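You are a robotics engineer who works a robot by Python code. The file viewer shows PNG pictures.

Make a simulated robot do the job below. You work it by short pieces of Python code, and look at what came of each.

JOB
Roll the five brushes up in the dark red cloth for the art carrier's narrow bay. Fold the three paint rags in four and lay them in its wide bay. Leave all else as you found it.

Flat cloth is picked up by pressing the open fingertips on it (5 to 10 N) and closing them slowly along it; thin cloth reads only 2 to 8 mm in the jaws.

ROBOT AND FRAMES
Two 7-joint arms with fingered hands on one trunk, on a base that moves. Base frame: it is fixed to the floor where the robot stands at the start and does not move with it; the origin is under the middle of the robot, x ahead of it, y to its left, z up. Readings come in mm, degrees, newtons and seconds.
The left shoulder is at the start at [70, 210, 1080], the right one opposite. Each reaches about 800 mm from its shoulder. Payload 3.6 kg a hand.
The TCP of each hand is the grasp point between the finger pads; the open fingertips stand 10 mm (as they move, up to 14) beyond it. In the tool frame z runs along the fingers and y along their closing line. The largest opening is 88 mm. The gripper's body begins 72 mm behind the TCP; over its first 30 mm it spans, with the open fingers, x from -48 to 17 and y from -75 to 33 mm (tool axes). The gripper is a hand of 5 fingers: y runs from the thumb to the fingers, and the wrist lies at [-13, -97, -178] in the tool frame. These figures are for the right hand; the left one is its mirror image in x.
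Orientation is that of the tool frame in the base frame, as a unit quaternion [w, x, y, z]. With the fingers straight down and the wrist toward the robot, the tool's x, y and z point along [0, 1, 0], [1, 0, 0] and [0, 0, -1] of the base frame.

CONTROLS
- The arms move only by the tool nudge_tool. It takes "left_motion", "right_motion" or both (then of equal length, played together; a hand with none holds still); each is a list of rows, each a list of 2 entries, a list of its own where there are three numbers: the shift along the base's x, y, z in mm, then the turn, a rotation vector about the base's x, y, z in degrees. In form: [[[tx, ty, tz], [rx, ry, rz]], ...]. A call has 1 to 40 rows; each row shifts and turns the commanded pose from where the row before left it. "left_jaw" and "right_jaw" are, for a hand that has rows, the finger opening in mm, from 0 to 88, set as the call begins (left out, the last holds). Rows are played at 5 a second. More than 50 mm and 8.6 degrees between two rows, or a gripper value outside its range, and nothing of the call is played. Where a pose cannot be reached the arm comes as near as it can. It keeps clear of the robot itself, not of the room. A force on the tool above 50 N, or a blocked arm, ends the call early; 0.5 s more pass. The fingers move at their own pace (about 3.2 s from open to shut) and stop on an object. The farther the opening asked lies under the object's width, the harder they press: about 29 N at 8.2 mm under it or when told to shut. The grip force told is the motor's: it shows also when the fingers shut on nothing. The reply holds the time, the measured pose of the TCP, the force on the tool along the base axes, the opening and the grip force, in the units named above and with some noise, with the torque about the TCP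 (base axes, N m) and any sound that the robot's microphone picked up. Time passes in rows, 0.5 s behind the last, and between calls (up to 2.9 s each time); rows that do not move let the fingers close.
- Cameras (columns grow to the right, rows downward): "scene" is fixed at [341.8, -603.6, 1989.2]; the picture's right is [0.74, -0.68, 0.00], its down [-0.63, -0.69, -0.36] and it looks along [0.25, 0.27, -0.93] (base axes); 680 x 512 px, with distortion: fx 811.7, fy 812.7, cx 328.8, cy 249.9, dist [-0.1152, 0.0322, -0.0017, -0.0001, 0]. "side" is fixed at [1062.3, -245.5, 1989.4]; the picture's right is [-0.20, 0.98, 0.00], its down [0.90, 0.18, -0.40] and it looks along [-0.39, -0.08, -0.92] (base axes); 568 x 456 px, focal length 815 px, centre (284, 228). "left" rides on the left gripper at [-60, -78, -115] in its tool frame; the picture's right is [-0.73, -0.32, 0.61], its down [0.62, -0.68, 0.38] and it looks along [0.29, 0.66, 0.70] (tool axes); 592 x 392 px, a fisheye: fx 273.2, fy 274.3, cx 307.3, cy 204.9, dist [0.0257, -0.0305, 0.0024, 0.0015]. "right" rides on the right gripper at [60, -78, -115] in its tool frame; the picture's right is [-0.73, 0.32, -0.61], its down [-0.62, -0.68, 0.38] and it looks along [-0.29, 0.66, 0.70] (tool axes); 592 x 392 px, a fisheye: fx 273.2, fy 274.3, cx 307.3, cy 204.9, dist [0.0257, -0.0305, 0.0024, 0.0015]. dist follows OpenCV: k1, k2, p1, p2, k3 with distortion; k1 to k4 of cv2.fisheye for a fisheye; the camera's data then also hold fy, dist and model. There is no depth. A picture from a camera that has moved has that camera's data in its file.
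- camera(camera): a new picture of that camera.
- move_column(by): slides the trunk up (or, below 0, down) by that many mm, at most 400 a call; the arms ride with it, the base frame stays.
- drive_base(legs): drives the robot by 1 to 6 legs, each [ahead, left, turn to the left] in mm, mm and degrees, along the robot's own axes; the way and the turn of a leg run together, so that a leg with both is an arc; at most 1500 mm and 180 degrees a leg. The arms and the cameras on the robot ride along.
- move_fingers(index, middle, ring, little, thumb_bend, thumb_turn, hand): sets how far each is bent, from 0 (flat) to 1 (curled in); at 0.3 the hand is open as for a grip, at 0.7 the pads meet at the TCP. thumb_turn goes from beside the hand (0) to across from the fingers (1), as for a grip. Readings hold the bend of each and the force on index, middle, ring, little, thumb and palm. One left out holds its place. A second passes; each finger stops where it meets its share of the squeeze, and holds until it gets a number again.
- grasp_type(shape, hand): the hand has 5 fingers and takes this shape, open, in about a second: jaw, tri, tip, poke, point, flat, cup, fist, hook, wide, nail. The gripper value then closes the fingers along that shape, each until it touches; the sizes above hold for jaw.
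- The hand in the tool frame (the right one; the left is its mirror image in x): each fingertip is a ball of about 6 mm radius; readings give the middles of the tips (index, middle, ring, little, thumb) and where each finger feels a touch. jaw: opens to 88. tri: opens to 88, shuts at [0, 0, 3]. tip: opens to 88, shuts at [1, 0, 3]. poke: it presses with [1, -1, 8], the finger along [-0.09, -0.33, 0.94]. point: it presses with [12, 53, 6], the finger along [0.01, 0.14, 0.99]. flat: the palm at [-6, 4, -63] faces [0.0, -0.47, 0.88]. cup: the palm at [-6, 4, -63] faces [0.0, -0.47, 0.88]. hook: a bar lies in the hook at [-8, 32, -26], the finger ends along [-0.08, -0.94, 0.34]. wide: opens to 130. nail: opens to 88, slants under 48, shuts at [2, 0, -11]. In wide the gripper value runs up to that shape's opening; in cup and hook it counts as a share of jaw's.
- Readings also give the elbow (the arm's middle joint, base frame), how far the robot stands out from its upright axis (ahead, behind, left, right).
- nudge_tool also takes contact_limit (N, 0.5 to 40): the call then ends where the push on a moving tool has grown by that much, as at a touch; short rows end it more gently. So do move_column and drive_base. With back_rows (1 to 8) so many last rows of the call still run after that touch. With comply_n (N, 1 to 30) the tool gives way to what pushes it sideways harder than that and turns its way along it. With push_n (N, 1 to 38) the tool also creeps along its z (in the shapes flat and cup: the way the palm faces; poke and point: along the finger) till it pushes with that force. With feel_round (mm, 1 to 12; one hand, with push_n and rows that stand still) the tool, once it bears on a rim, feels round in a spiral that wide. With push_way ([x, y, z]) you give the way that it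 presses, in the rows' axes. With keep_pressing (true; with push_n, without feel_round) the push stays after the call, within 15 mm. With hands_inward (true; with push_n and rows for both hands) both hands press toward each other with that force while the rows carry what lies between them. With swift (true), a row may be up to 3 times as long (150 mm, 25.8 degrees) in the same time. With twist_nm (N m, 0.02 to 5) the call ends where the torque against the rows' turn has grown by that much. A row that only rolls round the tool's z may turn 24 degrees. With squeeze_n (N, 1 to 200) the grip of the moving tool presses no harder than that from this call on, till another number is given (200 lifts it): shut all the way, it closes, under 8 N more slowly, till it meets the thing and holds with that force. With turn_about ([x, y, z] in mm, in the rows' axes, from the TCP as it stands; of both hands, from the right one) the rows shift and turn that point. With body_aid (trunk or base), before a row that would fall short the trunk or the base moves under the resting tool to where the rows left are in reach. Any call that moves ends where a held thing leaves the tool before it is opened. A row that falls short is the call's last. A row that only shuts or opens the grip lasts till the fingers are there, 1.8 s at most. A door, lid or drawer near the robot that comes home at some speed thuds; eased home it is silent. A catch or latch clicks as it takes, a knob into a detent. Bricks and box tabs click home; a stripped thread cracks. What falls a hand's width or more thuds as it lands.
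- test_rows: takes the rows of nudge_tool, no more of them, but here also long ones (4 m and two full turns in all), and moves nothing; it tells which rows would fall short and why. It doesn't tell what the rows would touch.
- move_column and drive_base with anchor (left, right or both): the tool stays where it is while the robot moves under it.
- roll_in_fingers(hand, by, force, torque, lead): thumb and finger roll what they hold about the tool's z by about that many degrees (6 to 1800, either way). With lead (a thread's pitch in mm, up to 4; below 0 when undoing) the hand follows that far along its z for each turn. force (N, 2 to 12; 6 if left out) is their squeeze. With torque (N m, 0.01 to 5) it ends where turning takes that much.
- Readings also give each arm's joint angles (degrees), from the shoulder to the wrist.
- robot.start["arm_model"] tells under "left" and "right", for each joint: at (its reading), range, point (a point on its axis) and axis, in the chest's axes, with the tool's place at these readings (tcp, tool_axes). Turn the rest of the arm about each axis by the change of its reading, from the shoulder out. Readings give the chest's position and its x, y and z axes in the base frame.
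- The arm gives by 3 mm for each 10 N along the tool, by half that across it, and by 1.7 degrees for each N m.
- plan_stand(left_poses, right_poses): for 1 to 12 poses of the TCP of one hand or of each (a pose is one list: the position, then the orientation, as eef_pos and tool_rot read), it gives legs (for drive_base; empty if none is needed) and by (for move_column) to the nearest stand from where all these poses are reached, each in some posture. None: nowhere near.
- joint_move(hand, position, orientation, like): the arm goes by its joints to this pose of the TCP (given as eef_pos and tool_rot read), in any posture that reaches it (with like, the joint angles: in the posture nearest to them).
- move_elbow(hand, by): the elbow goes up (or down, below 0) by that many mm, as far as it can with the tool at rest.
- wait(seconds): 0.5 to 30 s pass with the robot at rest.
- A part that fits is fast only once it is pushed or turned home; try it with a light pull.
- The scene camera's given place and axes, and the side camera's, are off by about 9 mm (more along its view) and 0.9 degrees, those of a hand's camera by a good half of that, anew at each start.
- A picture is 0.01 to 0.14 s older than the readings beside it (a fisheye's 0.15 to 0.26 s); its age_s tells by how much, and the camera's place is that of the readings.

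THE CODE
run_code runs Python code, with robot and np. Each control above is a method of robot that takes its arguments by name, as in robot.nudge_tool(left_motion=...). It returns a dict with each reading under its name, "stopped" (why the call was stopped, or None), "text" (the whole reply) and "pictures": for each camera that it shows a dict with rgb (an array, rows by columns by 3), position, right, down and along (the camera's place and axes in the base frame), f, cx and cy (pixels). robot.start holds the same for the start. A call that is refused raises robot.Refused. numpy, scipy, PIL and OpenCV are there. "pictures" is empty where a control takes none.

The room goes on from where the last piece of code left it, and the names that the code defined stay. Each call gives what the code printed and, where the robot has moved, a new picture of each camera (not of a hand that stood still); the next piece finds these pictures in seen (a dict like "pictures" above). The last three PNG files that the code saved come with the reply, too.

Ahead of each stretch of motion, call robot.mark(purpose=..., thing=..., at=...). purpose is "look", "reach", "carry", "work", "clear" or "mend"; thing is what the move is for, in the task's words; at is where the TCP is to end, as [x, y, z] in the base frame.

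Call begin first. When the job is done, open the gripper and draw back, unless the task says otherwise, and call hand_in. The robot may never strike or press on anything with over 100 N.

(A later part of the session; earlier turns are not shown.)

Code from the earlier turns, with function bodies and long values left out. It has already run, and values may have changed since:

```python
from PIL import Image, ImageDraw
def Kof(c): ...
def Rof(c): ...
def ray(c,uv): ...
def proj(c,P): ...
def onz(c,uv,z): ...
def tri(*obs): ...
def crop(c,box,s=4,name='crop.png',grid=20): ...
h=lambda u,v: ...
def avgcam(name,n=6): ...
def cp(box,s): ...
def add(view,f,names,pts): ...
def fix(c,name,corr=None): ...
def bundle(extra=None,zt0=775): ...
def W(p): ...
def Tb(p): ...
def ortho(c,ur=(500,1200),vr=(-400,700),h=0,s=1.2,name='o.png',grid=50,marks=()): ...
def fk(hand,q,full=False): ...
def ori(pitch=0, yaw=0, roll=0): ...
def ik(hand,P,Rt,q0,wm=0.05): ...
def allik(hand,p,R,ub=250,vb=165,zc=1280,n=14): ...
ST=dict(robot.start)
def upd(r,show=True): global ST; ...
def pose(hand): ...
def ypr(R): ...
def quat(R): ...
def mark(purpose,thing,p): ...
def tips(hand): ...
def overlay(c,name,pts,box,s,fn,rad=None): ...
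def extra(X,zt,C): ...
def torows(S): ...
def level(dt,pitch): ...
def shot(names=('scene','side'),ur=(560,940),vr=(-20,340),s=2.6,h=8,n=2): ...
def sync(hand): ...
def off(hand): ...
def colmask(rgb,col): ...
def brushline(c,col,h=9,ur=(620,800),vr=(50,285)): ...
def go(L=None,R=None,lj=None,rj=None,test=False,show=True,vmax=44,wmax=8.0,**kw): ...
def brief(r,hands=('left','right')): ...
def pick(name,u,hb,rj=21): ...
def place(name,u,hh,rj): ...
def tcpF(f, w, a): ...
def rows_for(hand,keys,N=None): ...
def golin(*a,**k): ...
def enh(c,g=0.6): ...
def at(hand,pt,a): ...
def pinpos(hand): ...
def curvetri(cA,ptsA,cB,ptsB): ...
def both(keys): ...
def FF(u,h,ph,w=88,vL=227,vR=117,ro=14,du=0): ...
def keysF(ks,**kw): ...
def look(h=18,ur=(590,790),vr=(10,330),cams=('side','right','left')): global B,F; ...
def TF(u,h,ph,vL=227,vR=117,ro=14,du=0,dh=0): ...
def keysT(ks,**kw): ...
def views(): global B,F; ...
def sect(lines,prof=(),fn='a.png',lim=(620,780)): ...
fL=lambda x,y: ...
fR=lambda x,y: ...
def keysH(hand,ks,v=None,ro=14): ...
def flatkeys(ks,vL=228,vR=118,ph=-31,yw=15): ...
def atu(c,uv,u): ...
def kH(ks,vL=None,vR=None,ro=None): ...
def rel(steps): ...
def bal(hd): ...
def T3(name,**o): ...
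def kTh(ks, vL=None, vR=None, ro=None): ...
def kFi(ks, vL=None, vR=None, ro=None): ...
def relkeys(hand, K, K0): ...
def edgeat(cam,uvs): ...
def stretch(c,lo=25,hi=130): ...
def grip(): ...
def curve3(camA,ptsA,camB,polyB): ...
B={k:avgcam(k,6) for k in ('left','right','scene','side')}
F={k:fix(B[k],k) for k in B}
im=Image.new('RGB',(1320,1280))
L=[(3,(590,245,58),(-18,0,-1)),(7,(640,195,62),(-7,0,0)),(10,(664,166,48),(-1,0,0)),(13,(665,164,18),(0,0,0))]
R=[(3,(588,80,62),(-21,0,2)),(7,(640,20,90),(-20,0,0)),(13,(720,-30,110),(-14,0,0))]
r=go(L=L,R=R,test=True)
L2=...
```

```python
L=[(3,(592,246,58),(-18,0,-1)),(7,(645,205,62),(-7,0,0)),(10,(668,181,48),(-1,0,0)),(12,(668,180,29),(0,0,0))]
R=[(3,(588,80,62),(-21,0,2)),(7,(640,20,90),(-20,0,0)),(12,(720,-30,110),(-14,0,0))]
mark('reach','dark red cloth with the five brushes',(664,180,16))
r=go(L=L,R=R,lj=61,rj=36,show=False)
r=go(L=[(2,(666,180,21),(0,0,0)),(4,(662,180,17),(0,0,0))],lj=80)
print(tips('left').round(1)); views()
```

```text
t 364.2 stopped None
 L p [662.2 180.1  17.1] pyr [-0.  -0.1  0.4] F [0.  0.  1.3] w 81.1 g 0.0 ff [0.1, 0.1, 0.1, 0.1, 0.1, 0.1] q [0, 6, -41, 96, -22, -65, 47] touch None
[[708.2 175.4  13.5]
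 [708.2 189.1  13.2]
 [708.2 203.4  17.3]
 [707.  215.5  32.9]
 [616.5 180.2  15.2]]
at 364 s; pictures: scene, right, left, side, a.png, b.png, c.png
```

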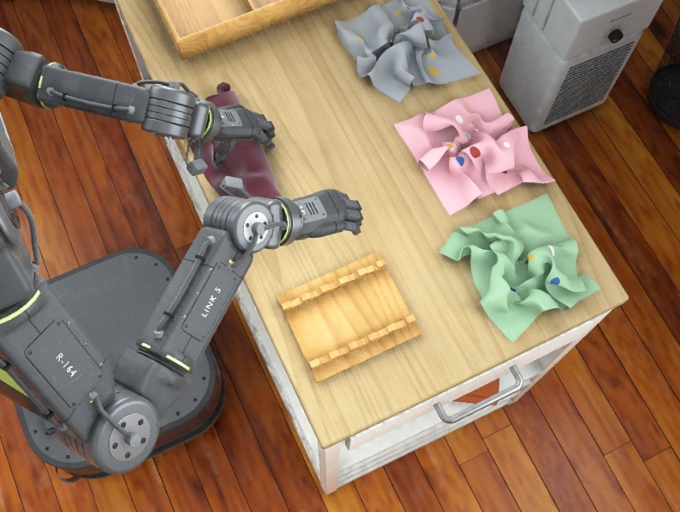

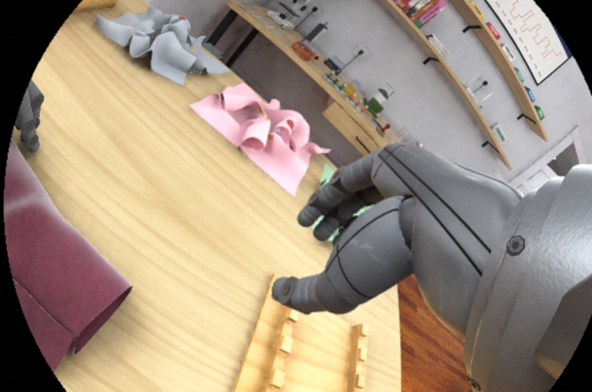

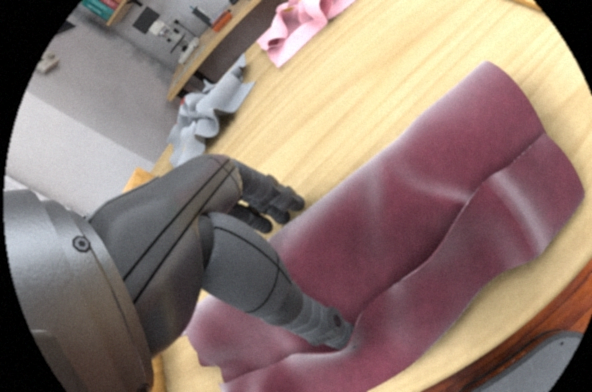

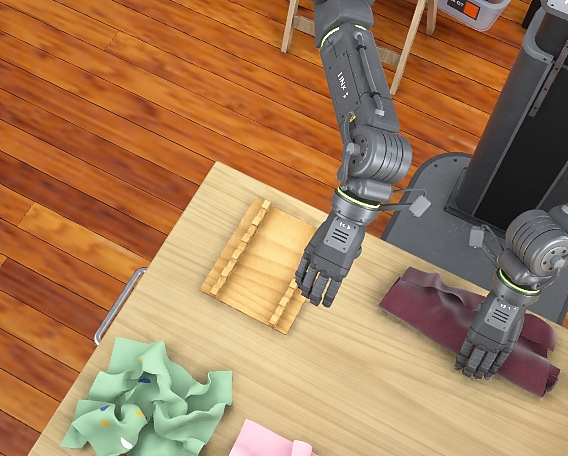

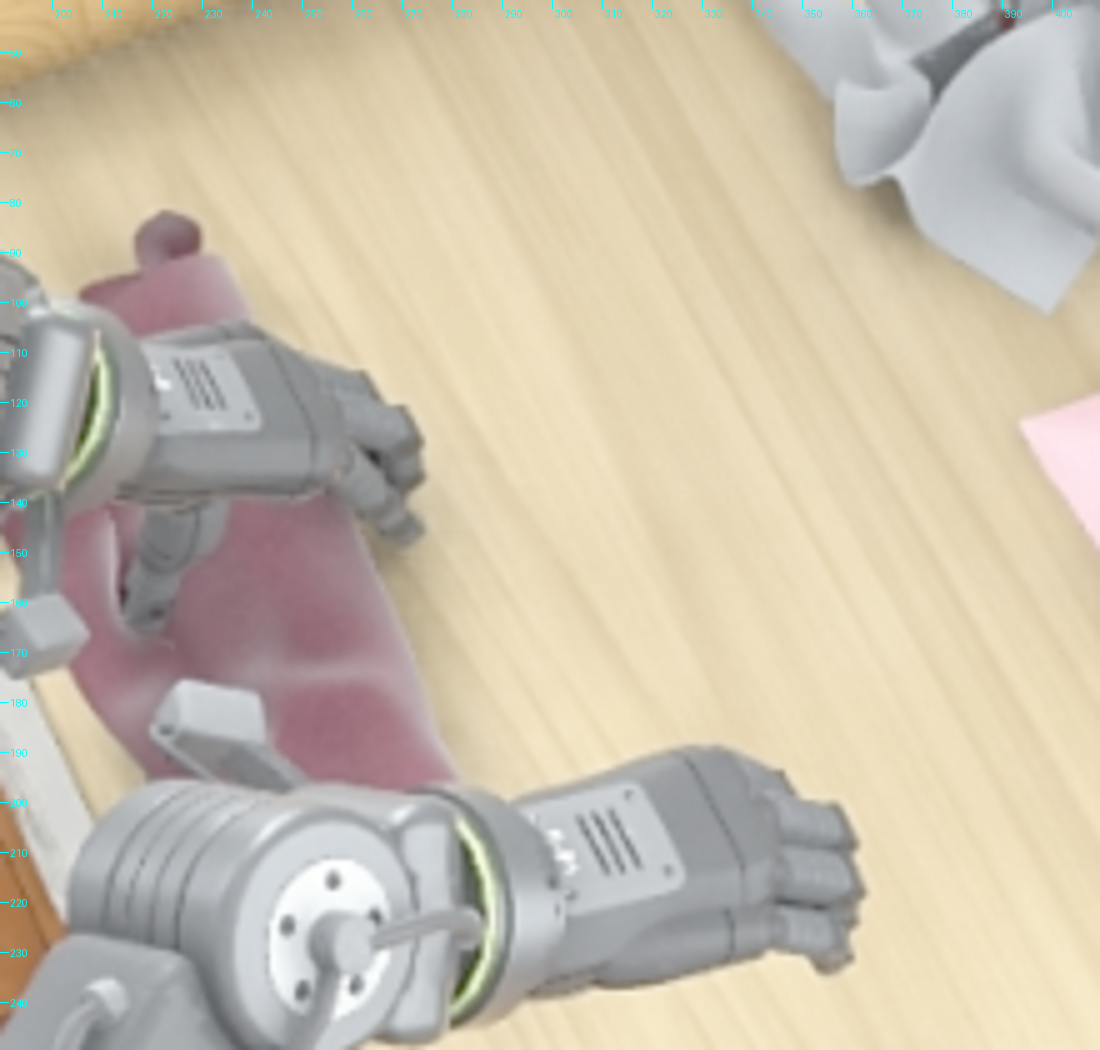

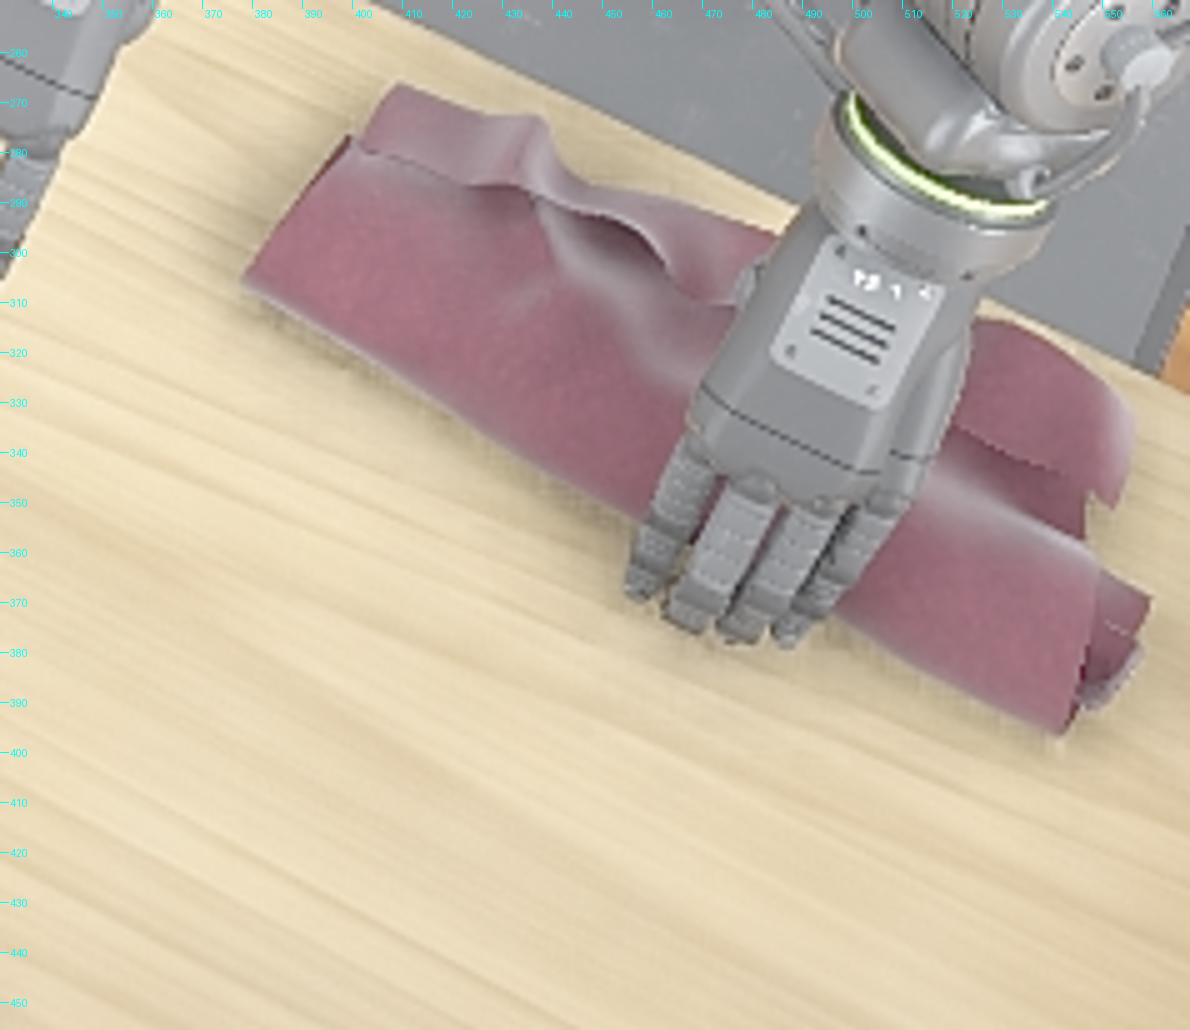

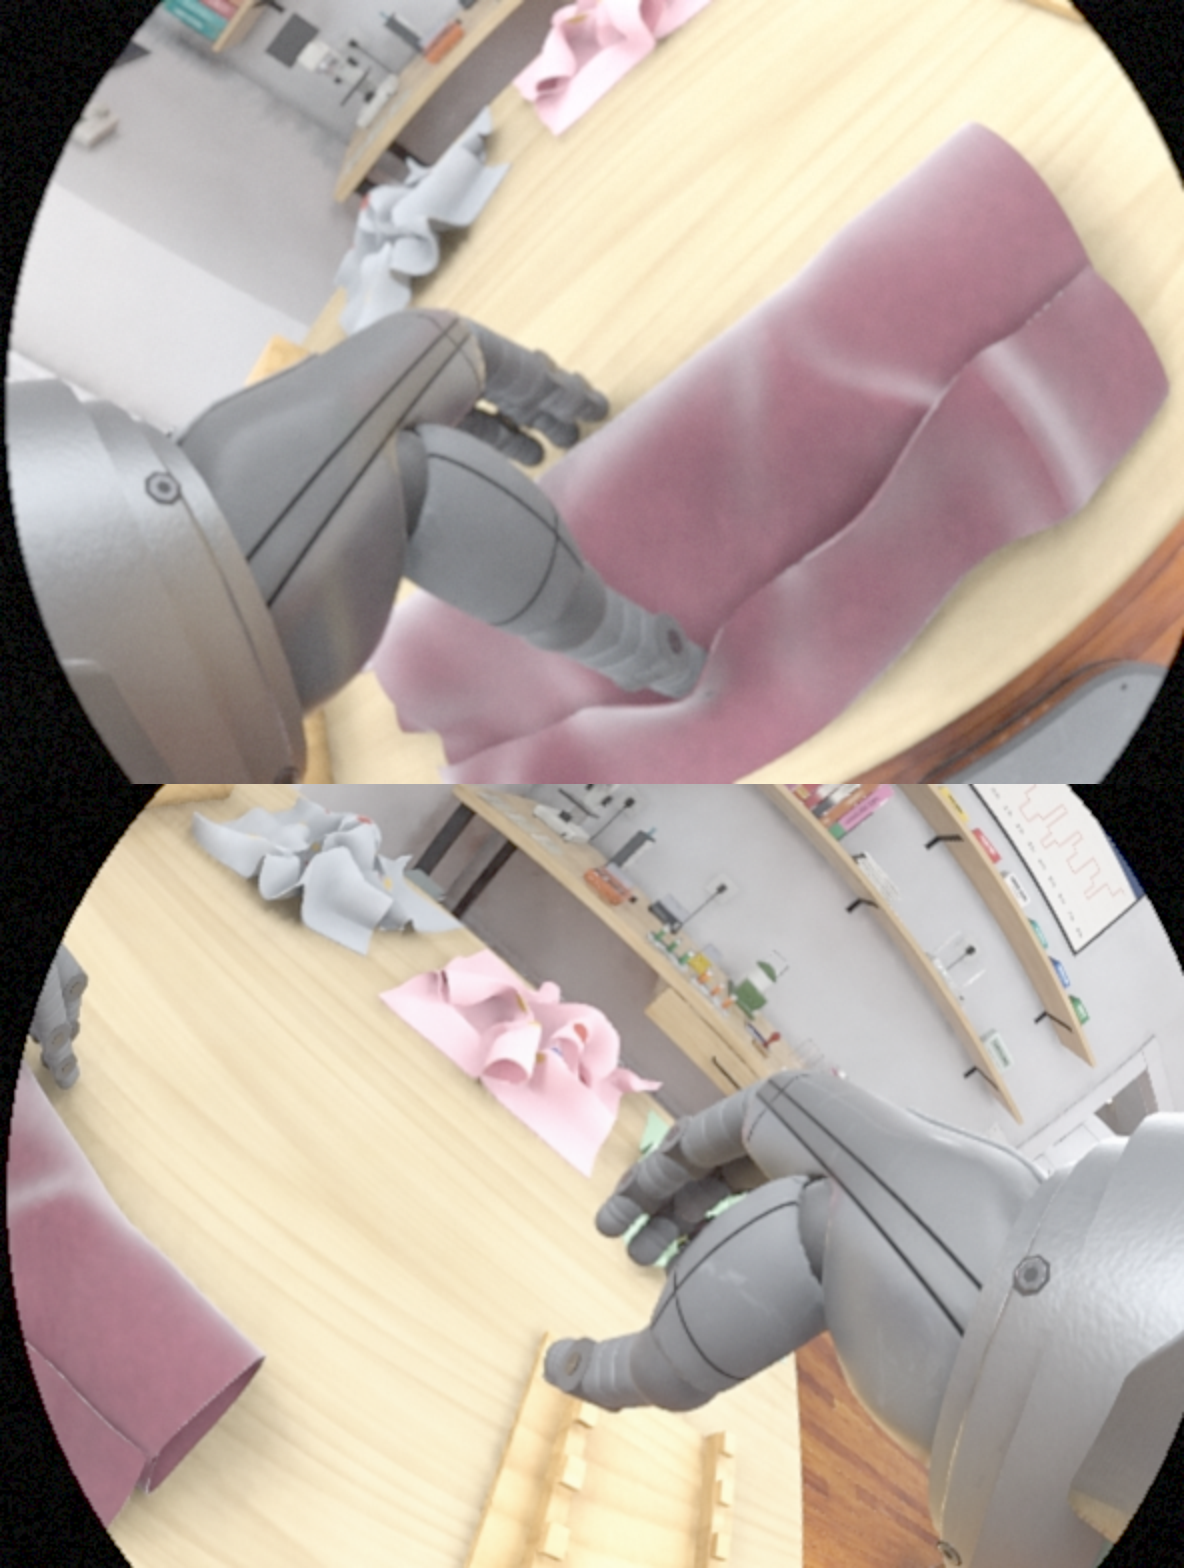

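```python
mark('reach','dark red cloth with the five brushes',(663,180,15))
r=golin(L=[(1,(663,180,15.2),(-0.5,0,0)),(11,(663,180,15.2),(-0.5,0,0))],lj=24,squeeze_n=10)
print(tips('left').round(1),ST['left_bend']); views()
```

```text
t 366.9 stopped None
 L p [663.5 179.5  15.3] pyr [-0.4 -0.1  0.1] F [0.5 0.1 2.1] w 18.5 g 0.8 ff [0.1, 0.1, 0.0, 0.0, 0.1, 0.0] q [0, 6, -41, 95, -22, -64, 47] touch None
[[678.4 174.8  10.8]
 [676.4 189.9  11.9]
 [673.4 202.6  14.3]
 [673.5 214.8  25.2]
 [642.6 179.7  12.4]] [0.61, 0.64, 0.66, 0.68, 0.58, 1.0]
at 367 s; pictures: scene, left, side, a.png, b.png, c.png
```

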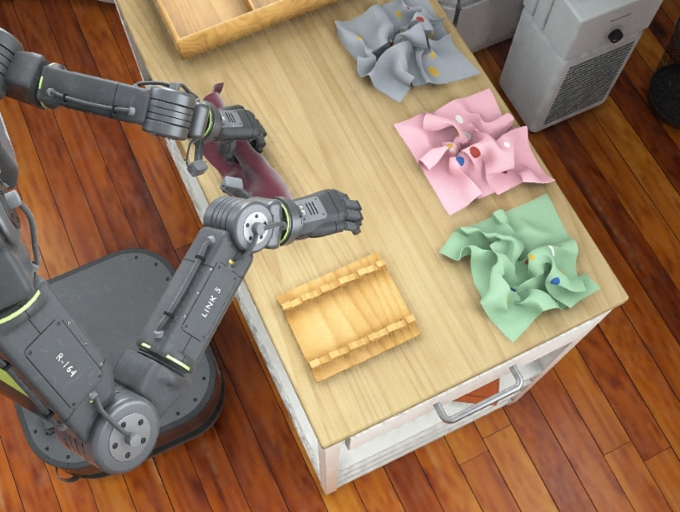

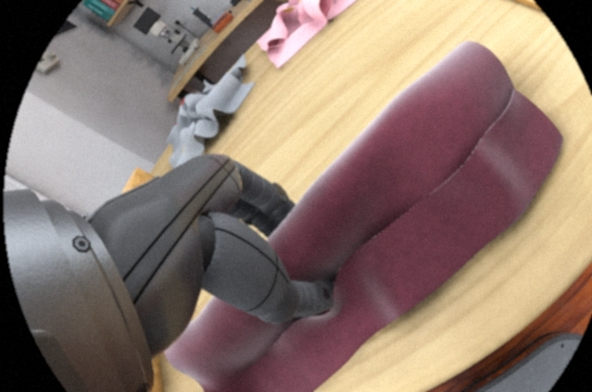

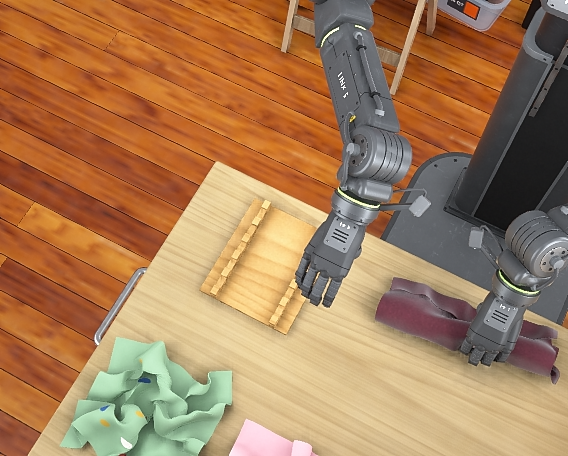

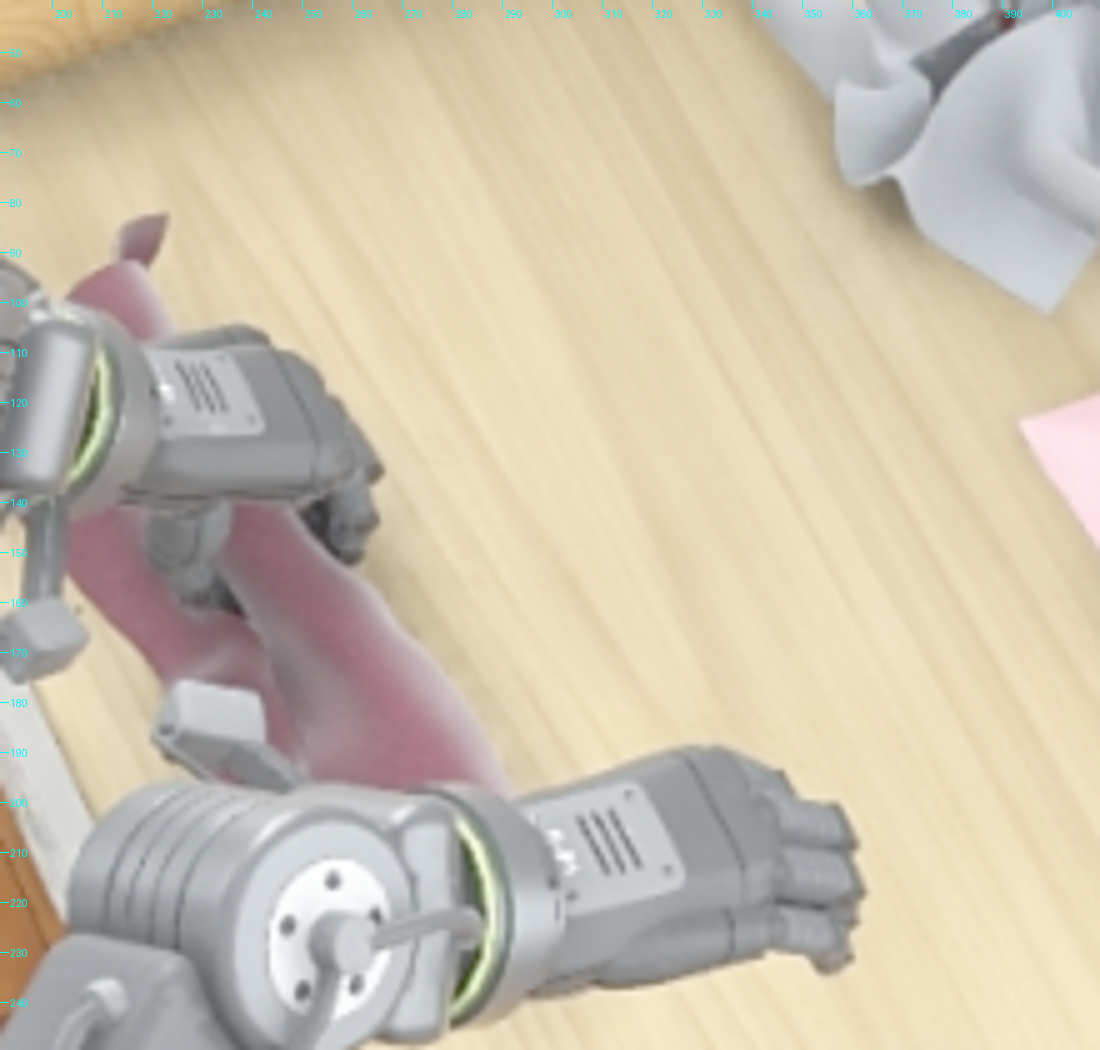

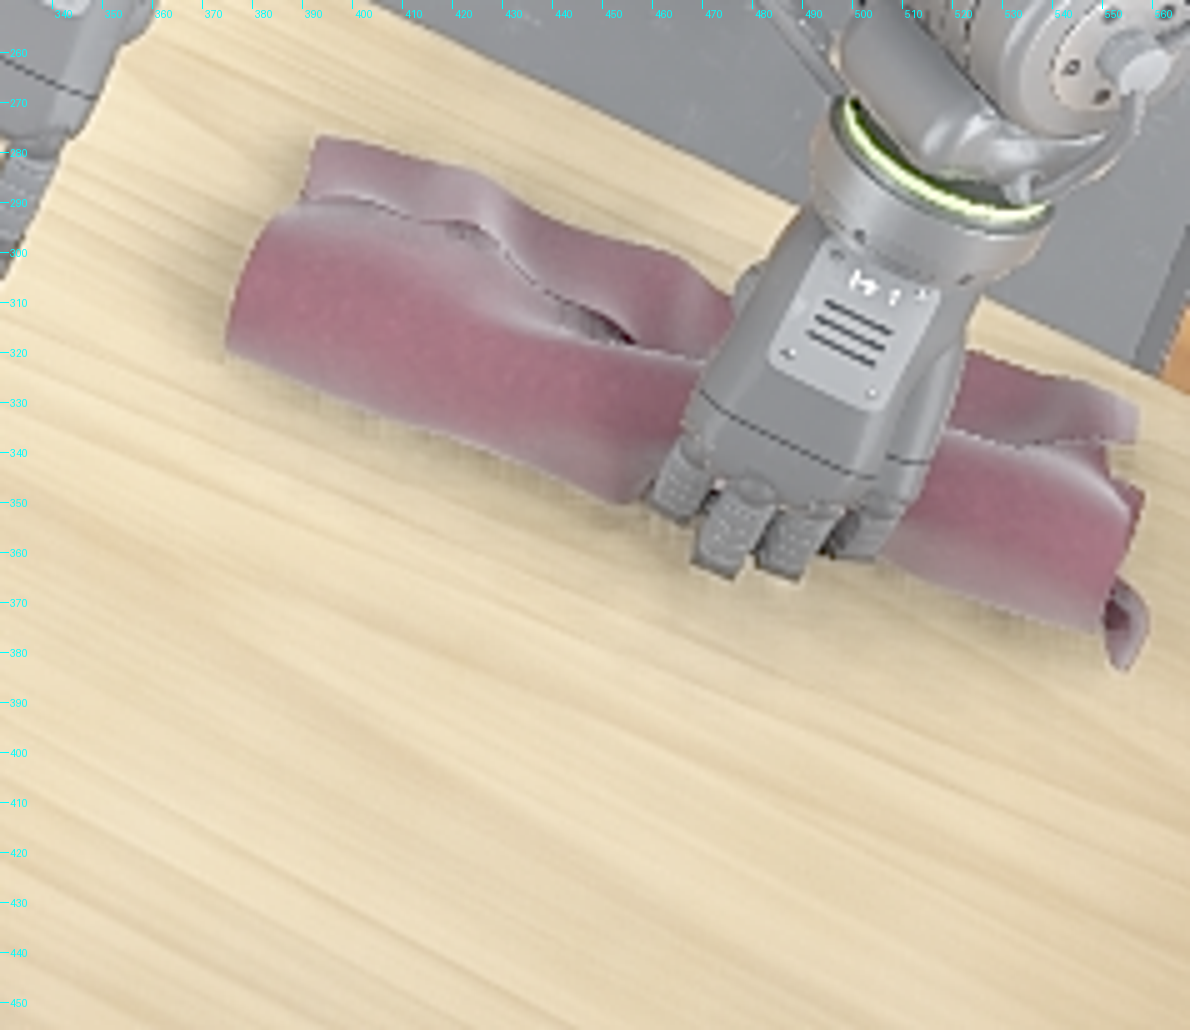

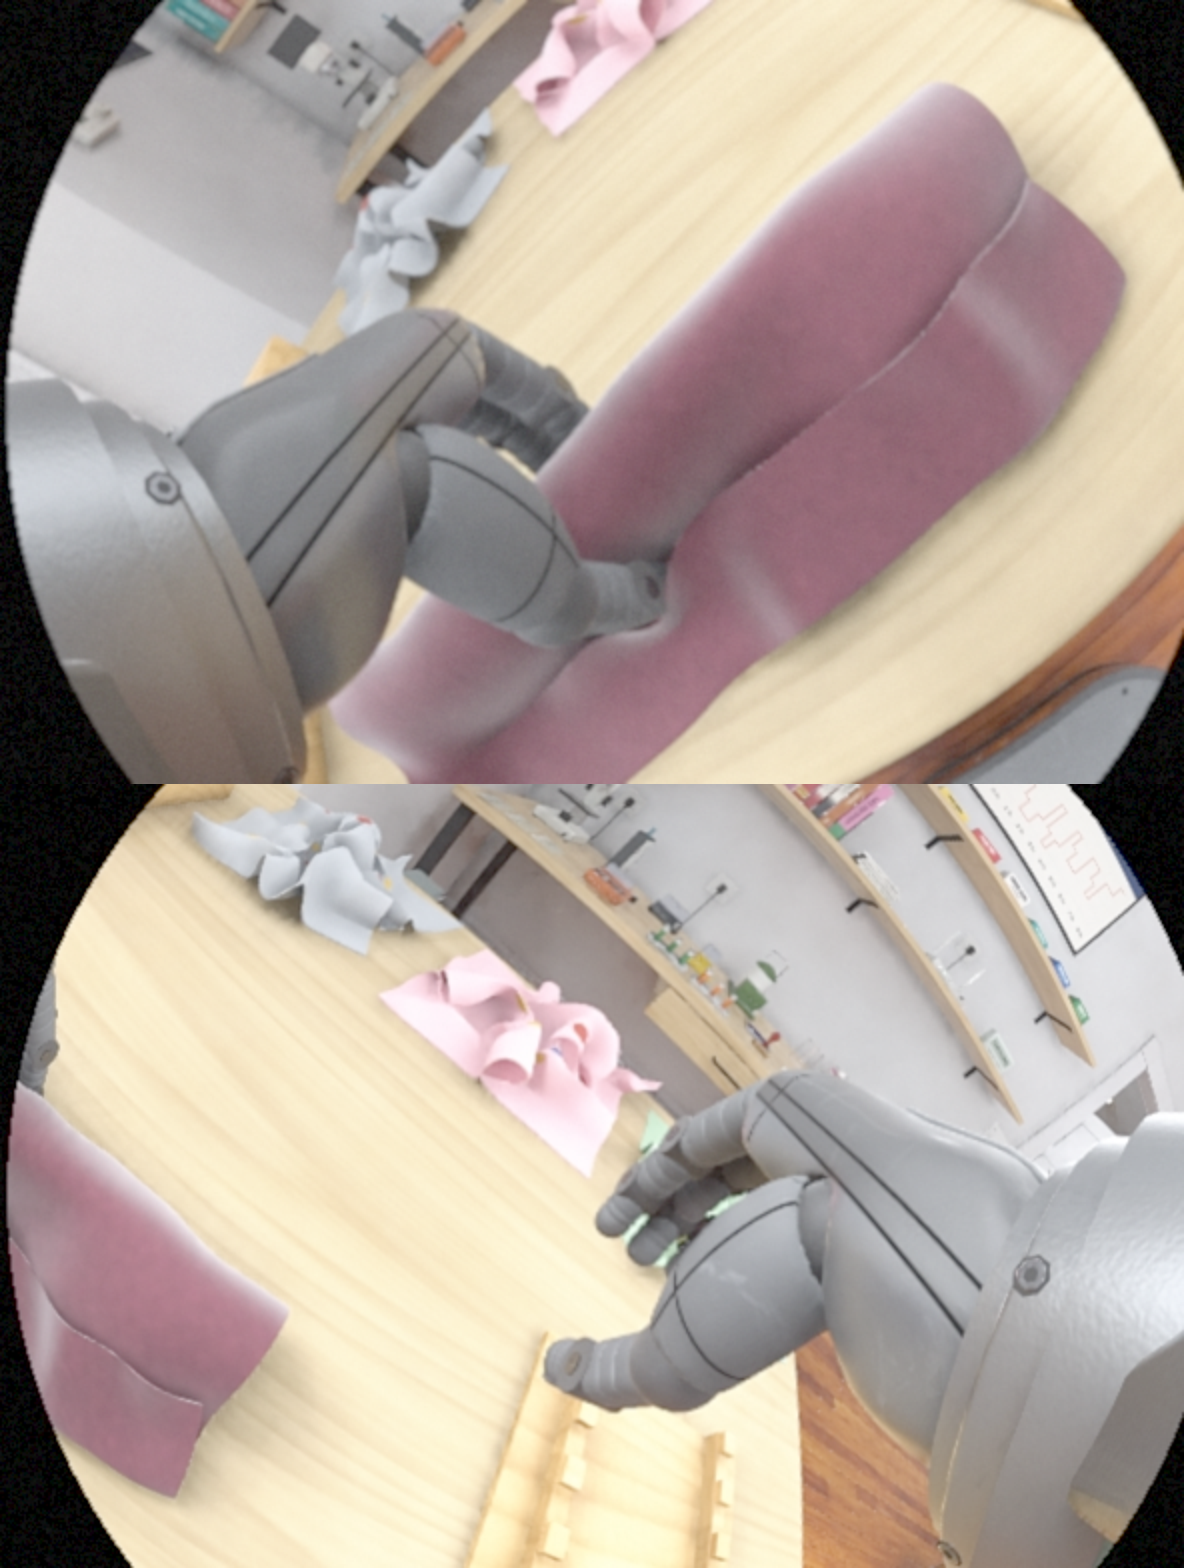

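```python
r=golin(L=[(4,(663,180,15.2),(-0.5,0,0))],lj=6,squeeze_n=10)
print(tips('left').round(1),ST['left_bend']); views()
```

```text
t 368.7 stopped None
 L p [663.3 179.5  15.6] pyr [-0.4 -0.1  0.1] F [ 0.1 -0.1  3.5] w 12.5 g 10.0 ff [0.5, 0.0, 0.0, 0.0, 0.1, 0.0] q [0, 6, -41, 95, -22, -64, 47] touch [[-6.1, 9.8, -3.4], None, None, None, None]
[[675.8 174.3  11.1]
 [672.5 189.1  12.9]
 [670.  204.2  13.9]
 [671.4 215.5  26.2]
 [646.9 178.2  12.7]] [0.65, 0.67, 0.68, 0.7, 0.61, 1.0]
at 370 s; pictures: scene, left, side, a.png, b.png, c.png
```

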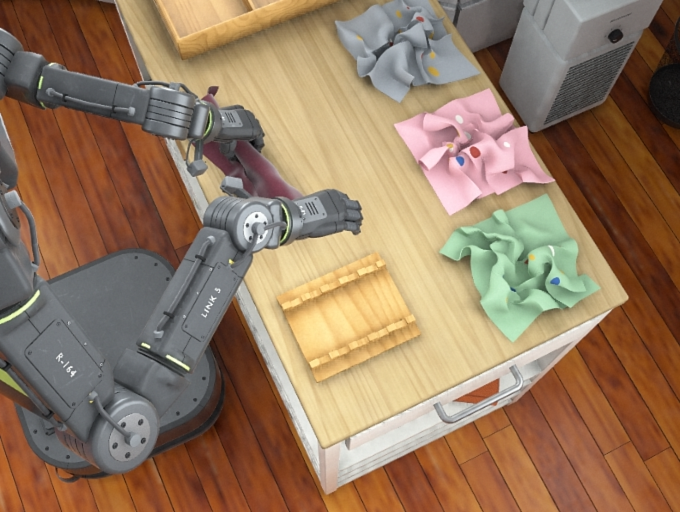

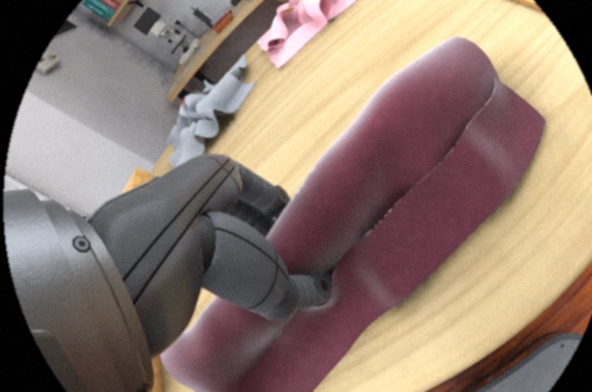

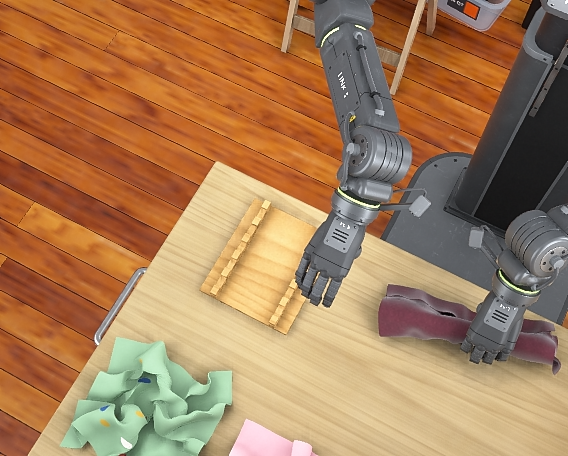

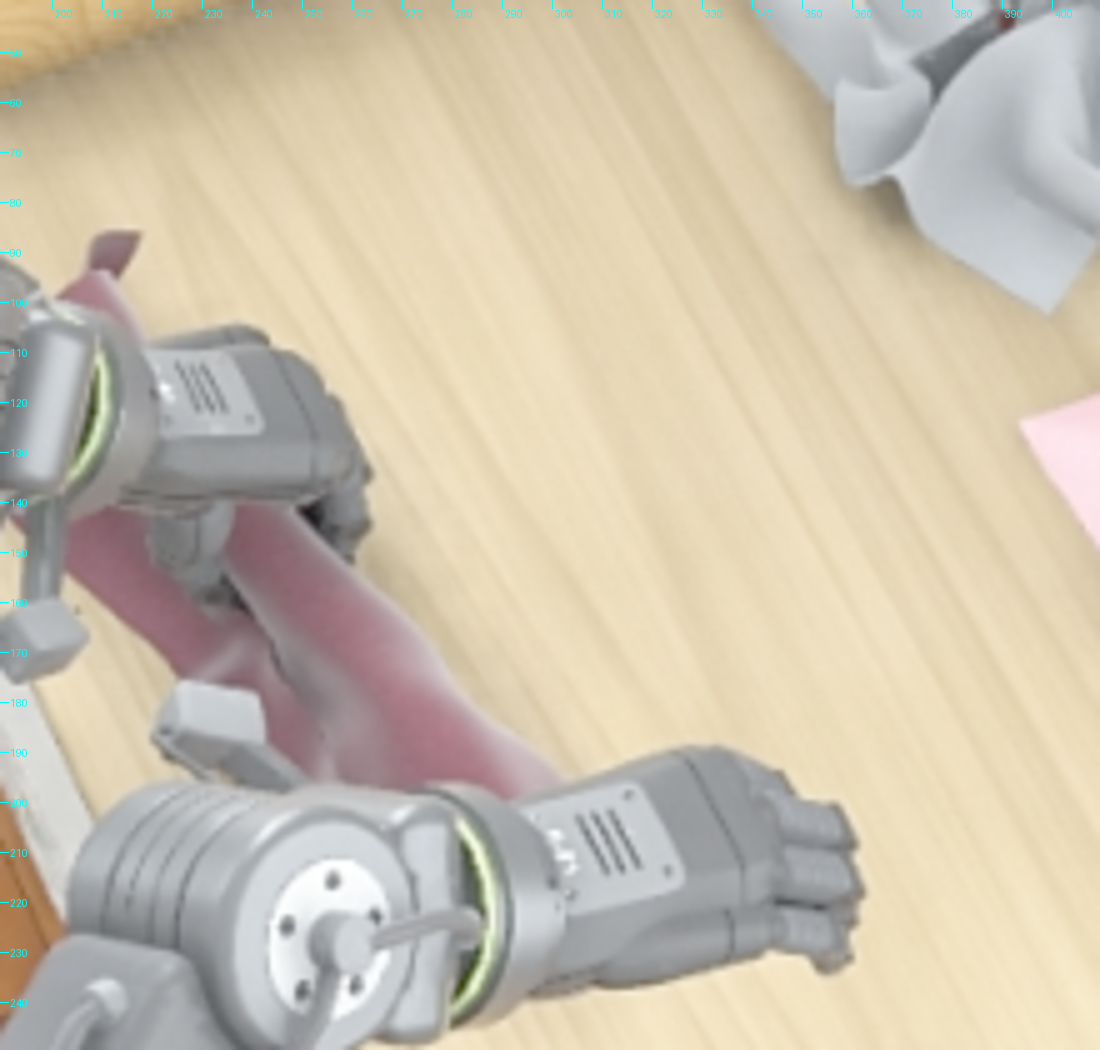

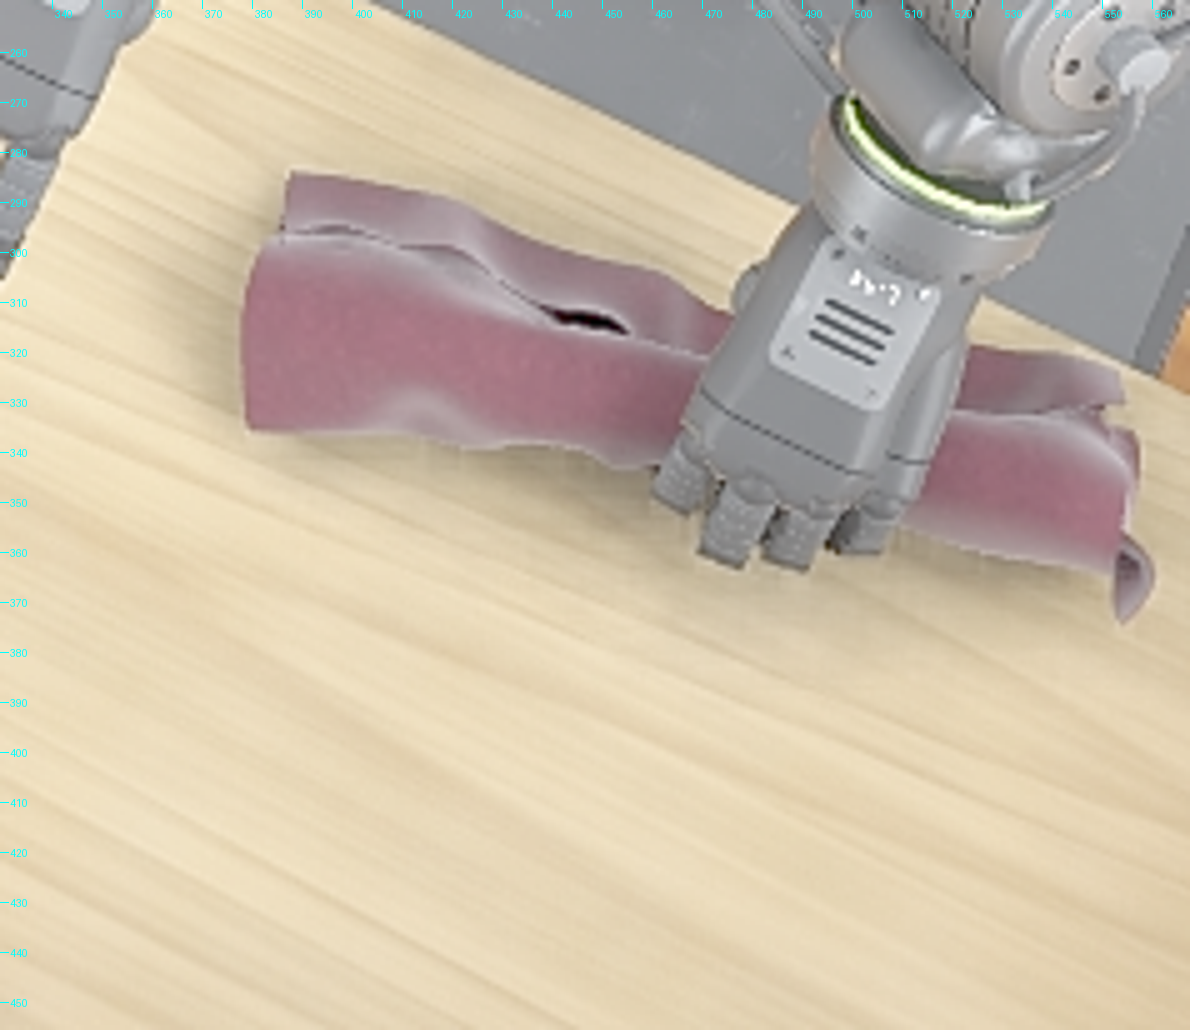

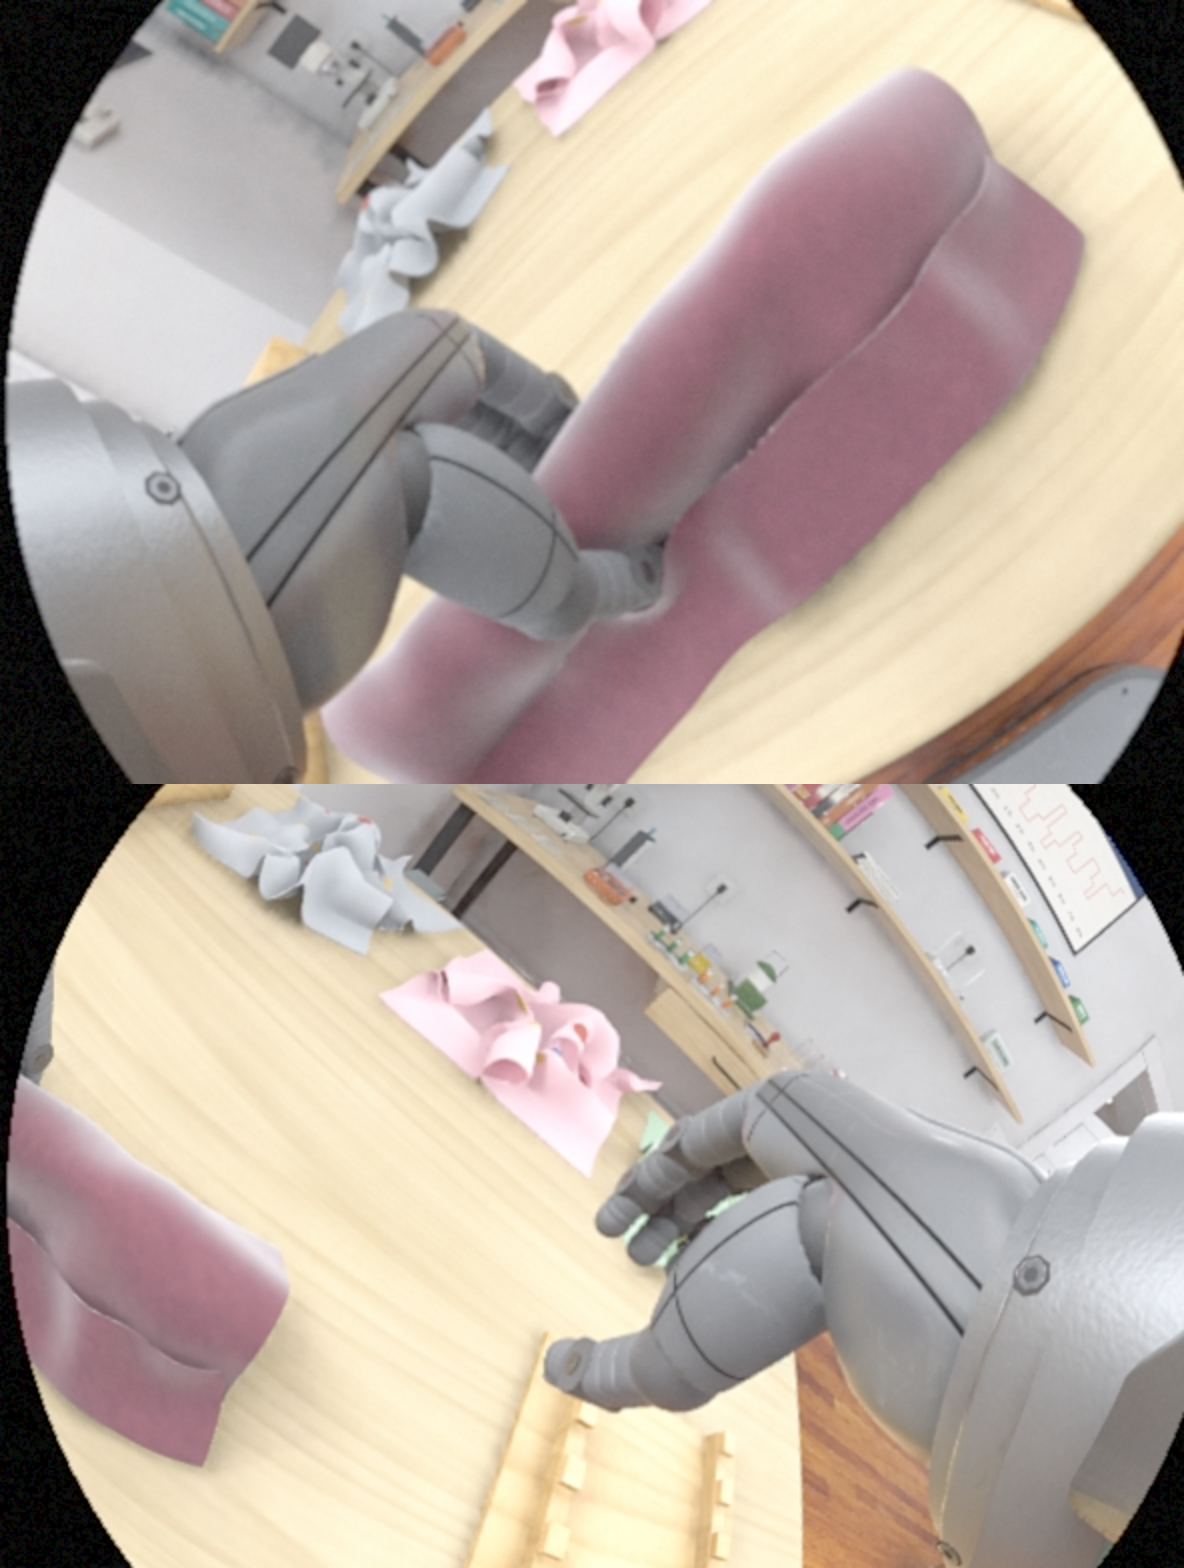

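```python
mark('carry','dark red cloth with the five brushes',(690,182,60))
r=go(L=[(2,(664,180,23),(-0.5,0,0)),(5,(675,181,42),(-1,-3,0)),(8,(692,183,62),(-2,-7,0))])
print(tips('left').round(1),ST['left_bend'],bal('left')); views()
```

```text
t 372.2 stopped None
 L p [692.  183.1  61.3] pyr [-1.9 -7.   0.2] F [-0.6 -0.3 -0.6] w 12.0 g 9.7 ff [0.6, 0.0, 0.0, 0.0, 0.0, 0.1] q [5, 8, -40, 101, -13, -68, 38] touch [[-7.3, 9.4, -3.1], None, None, None, None]
[[702.5 176.1  58.7]
 [700.9 192.2  59.2]
 [701.7 206.1  60.8]
 [703.5 218.3  72.5]
 [676.4 182.7  58.2]] [0.66, 0.68, 0.69, 0.7, 0.61, 1.0] (array([-0.6, -0.3, -0.6]), array([ 0. , -0.1,  0. ]), np.float64(191.0))
at 373 s; pictures: scene, left, side, a.png, b.png, c.png
```

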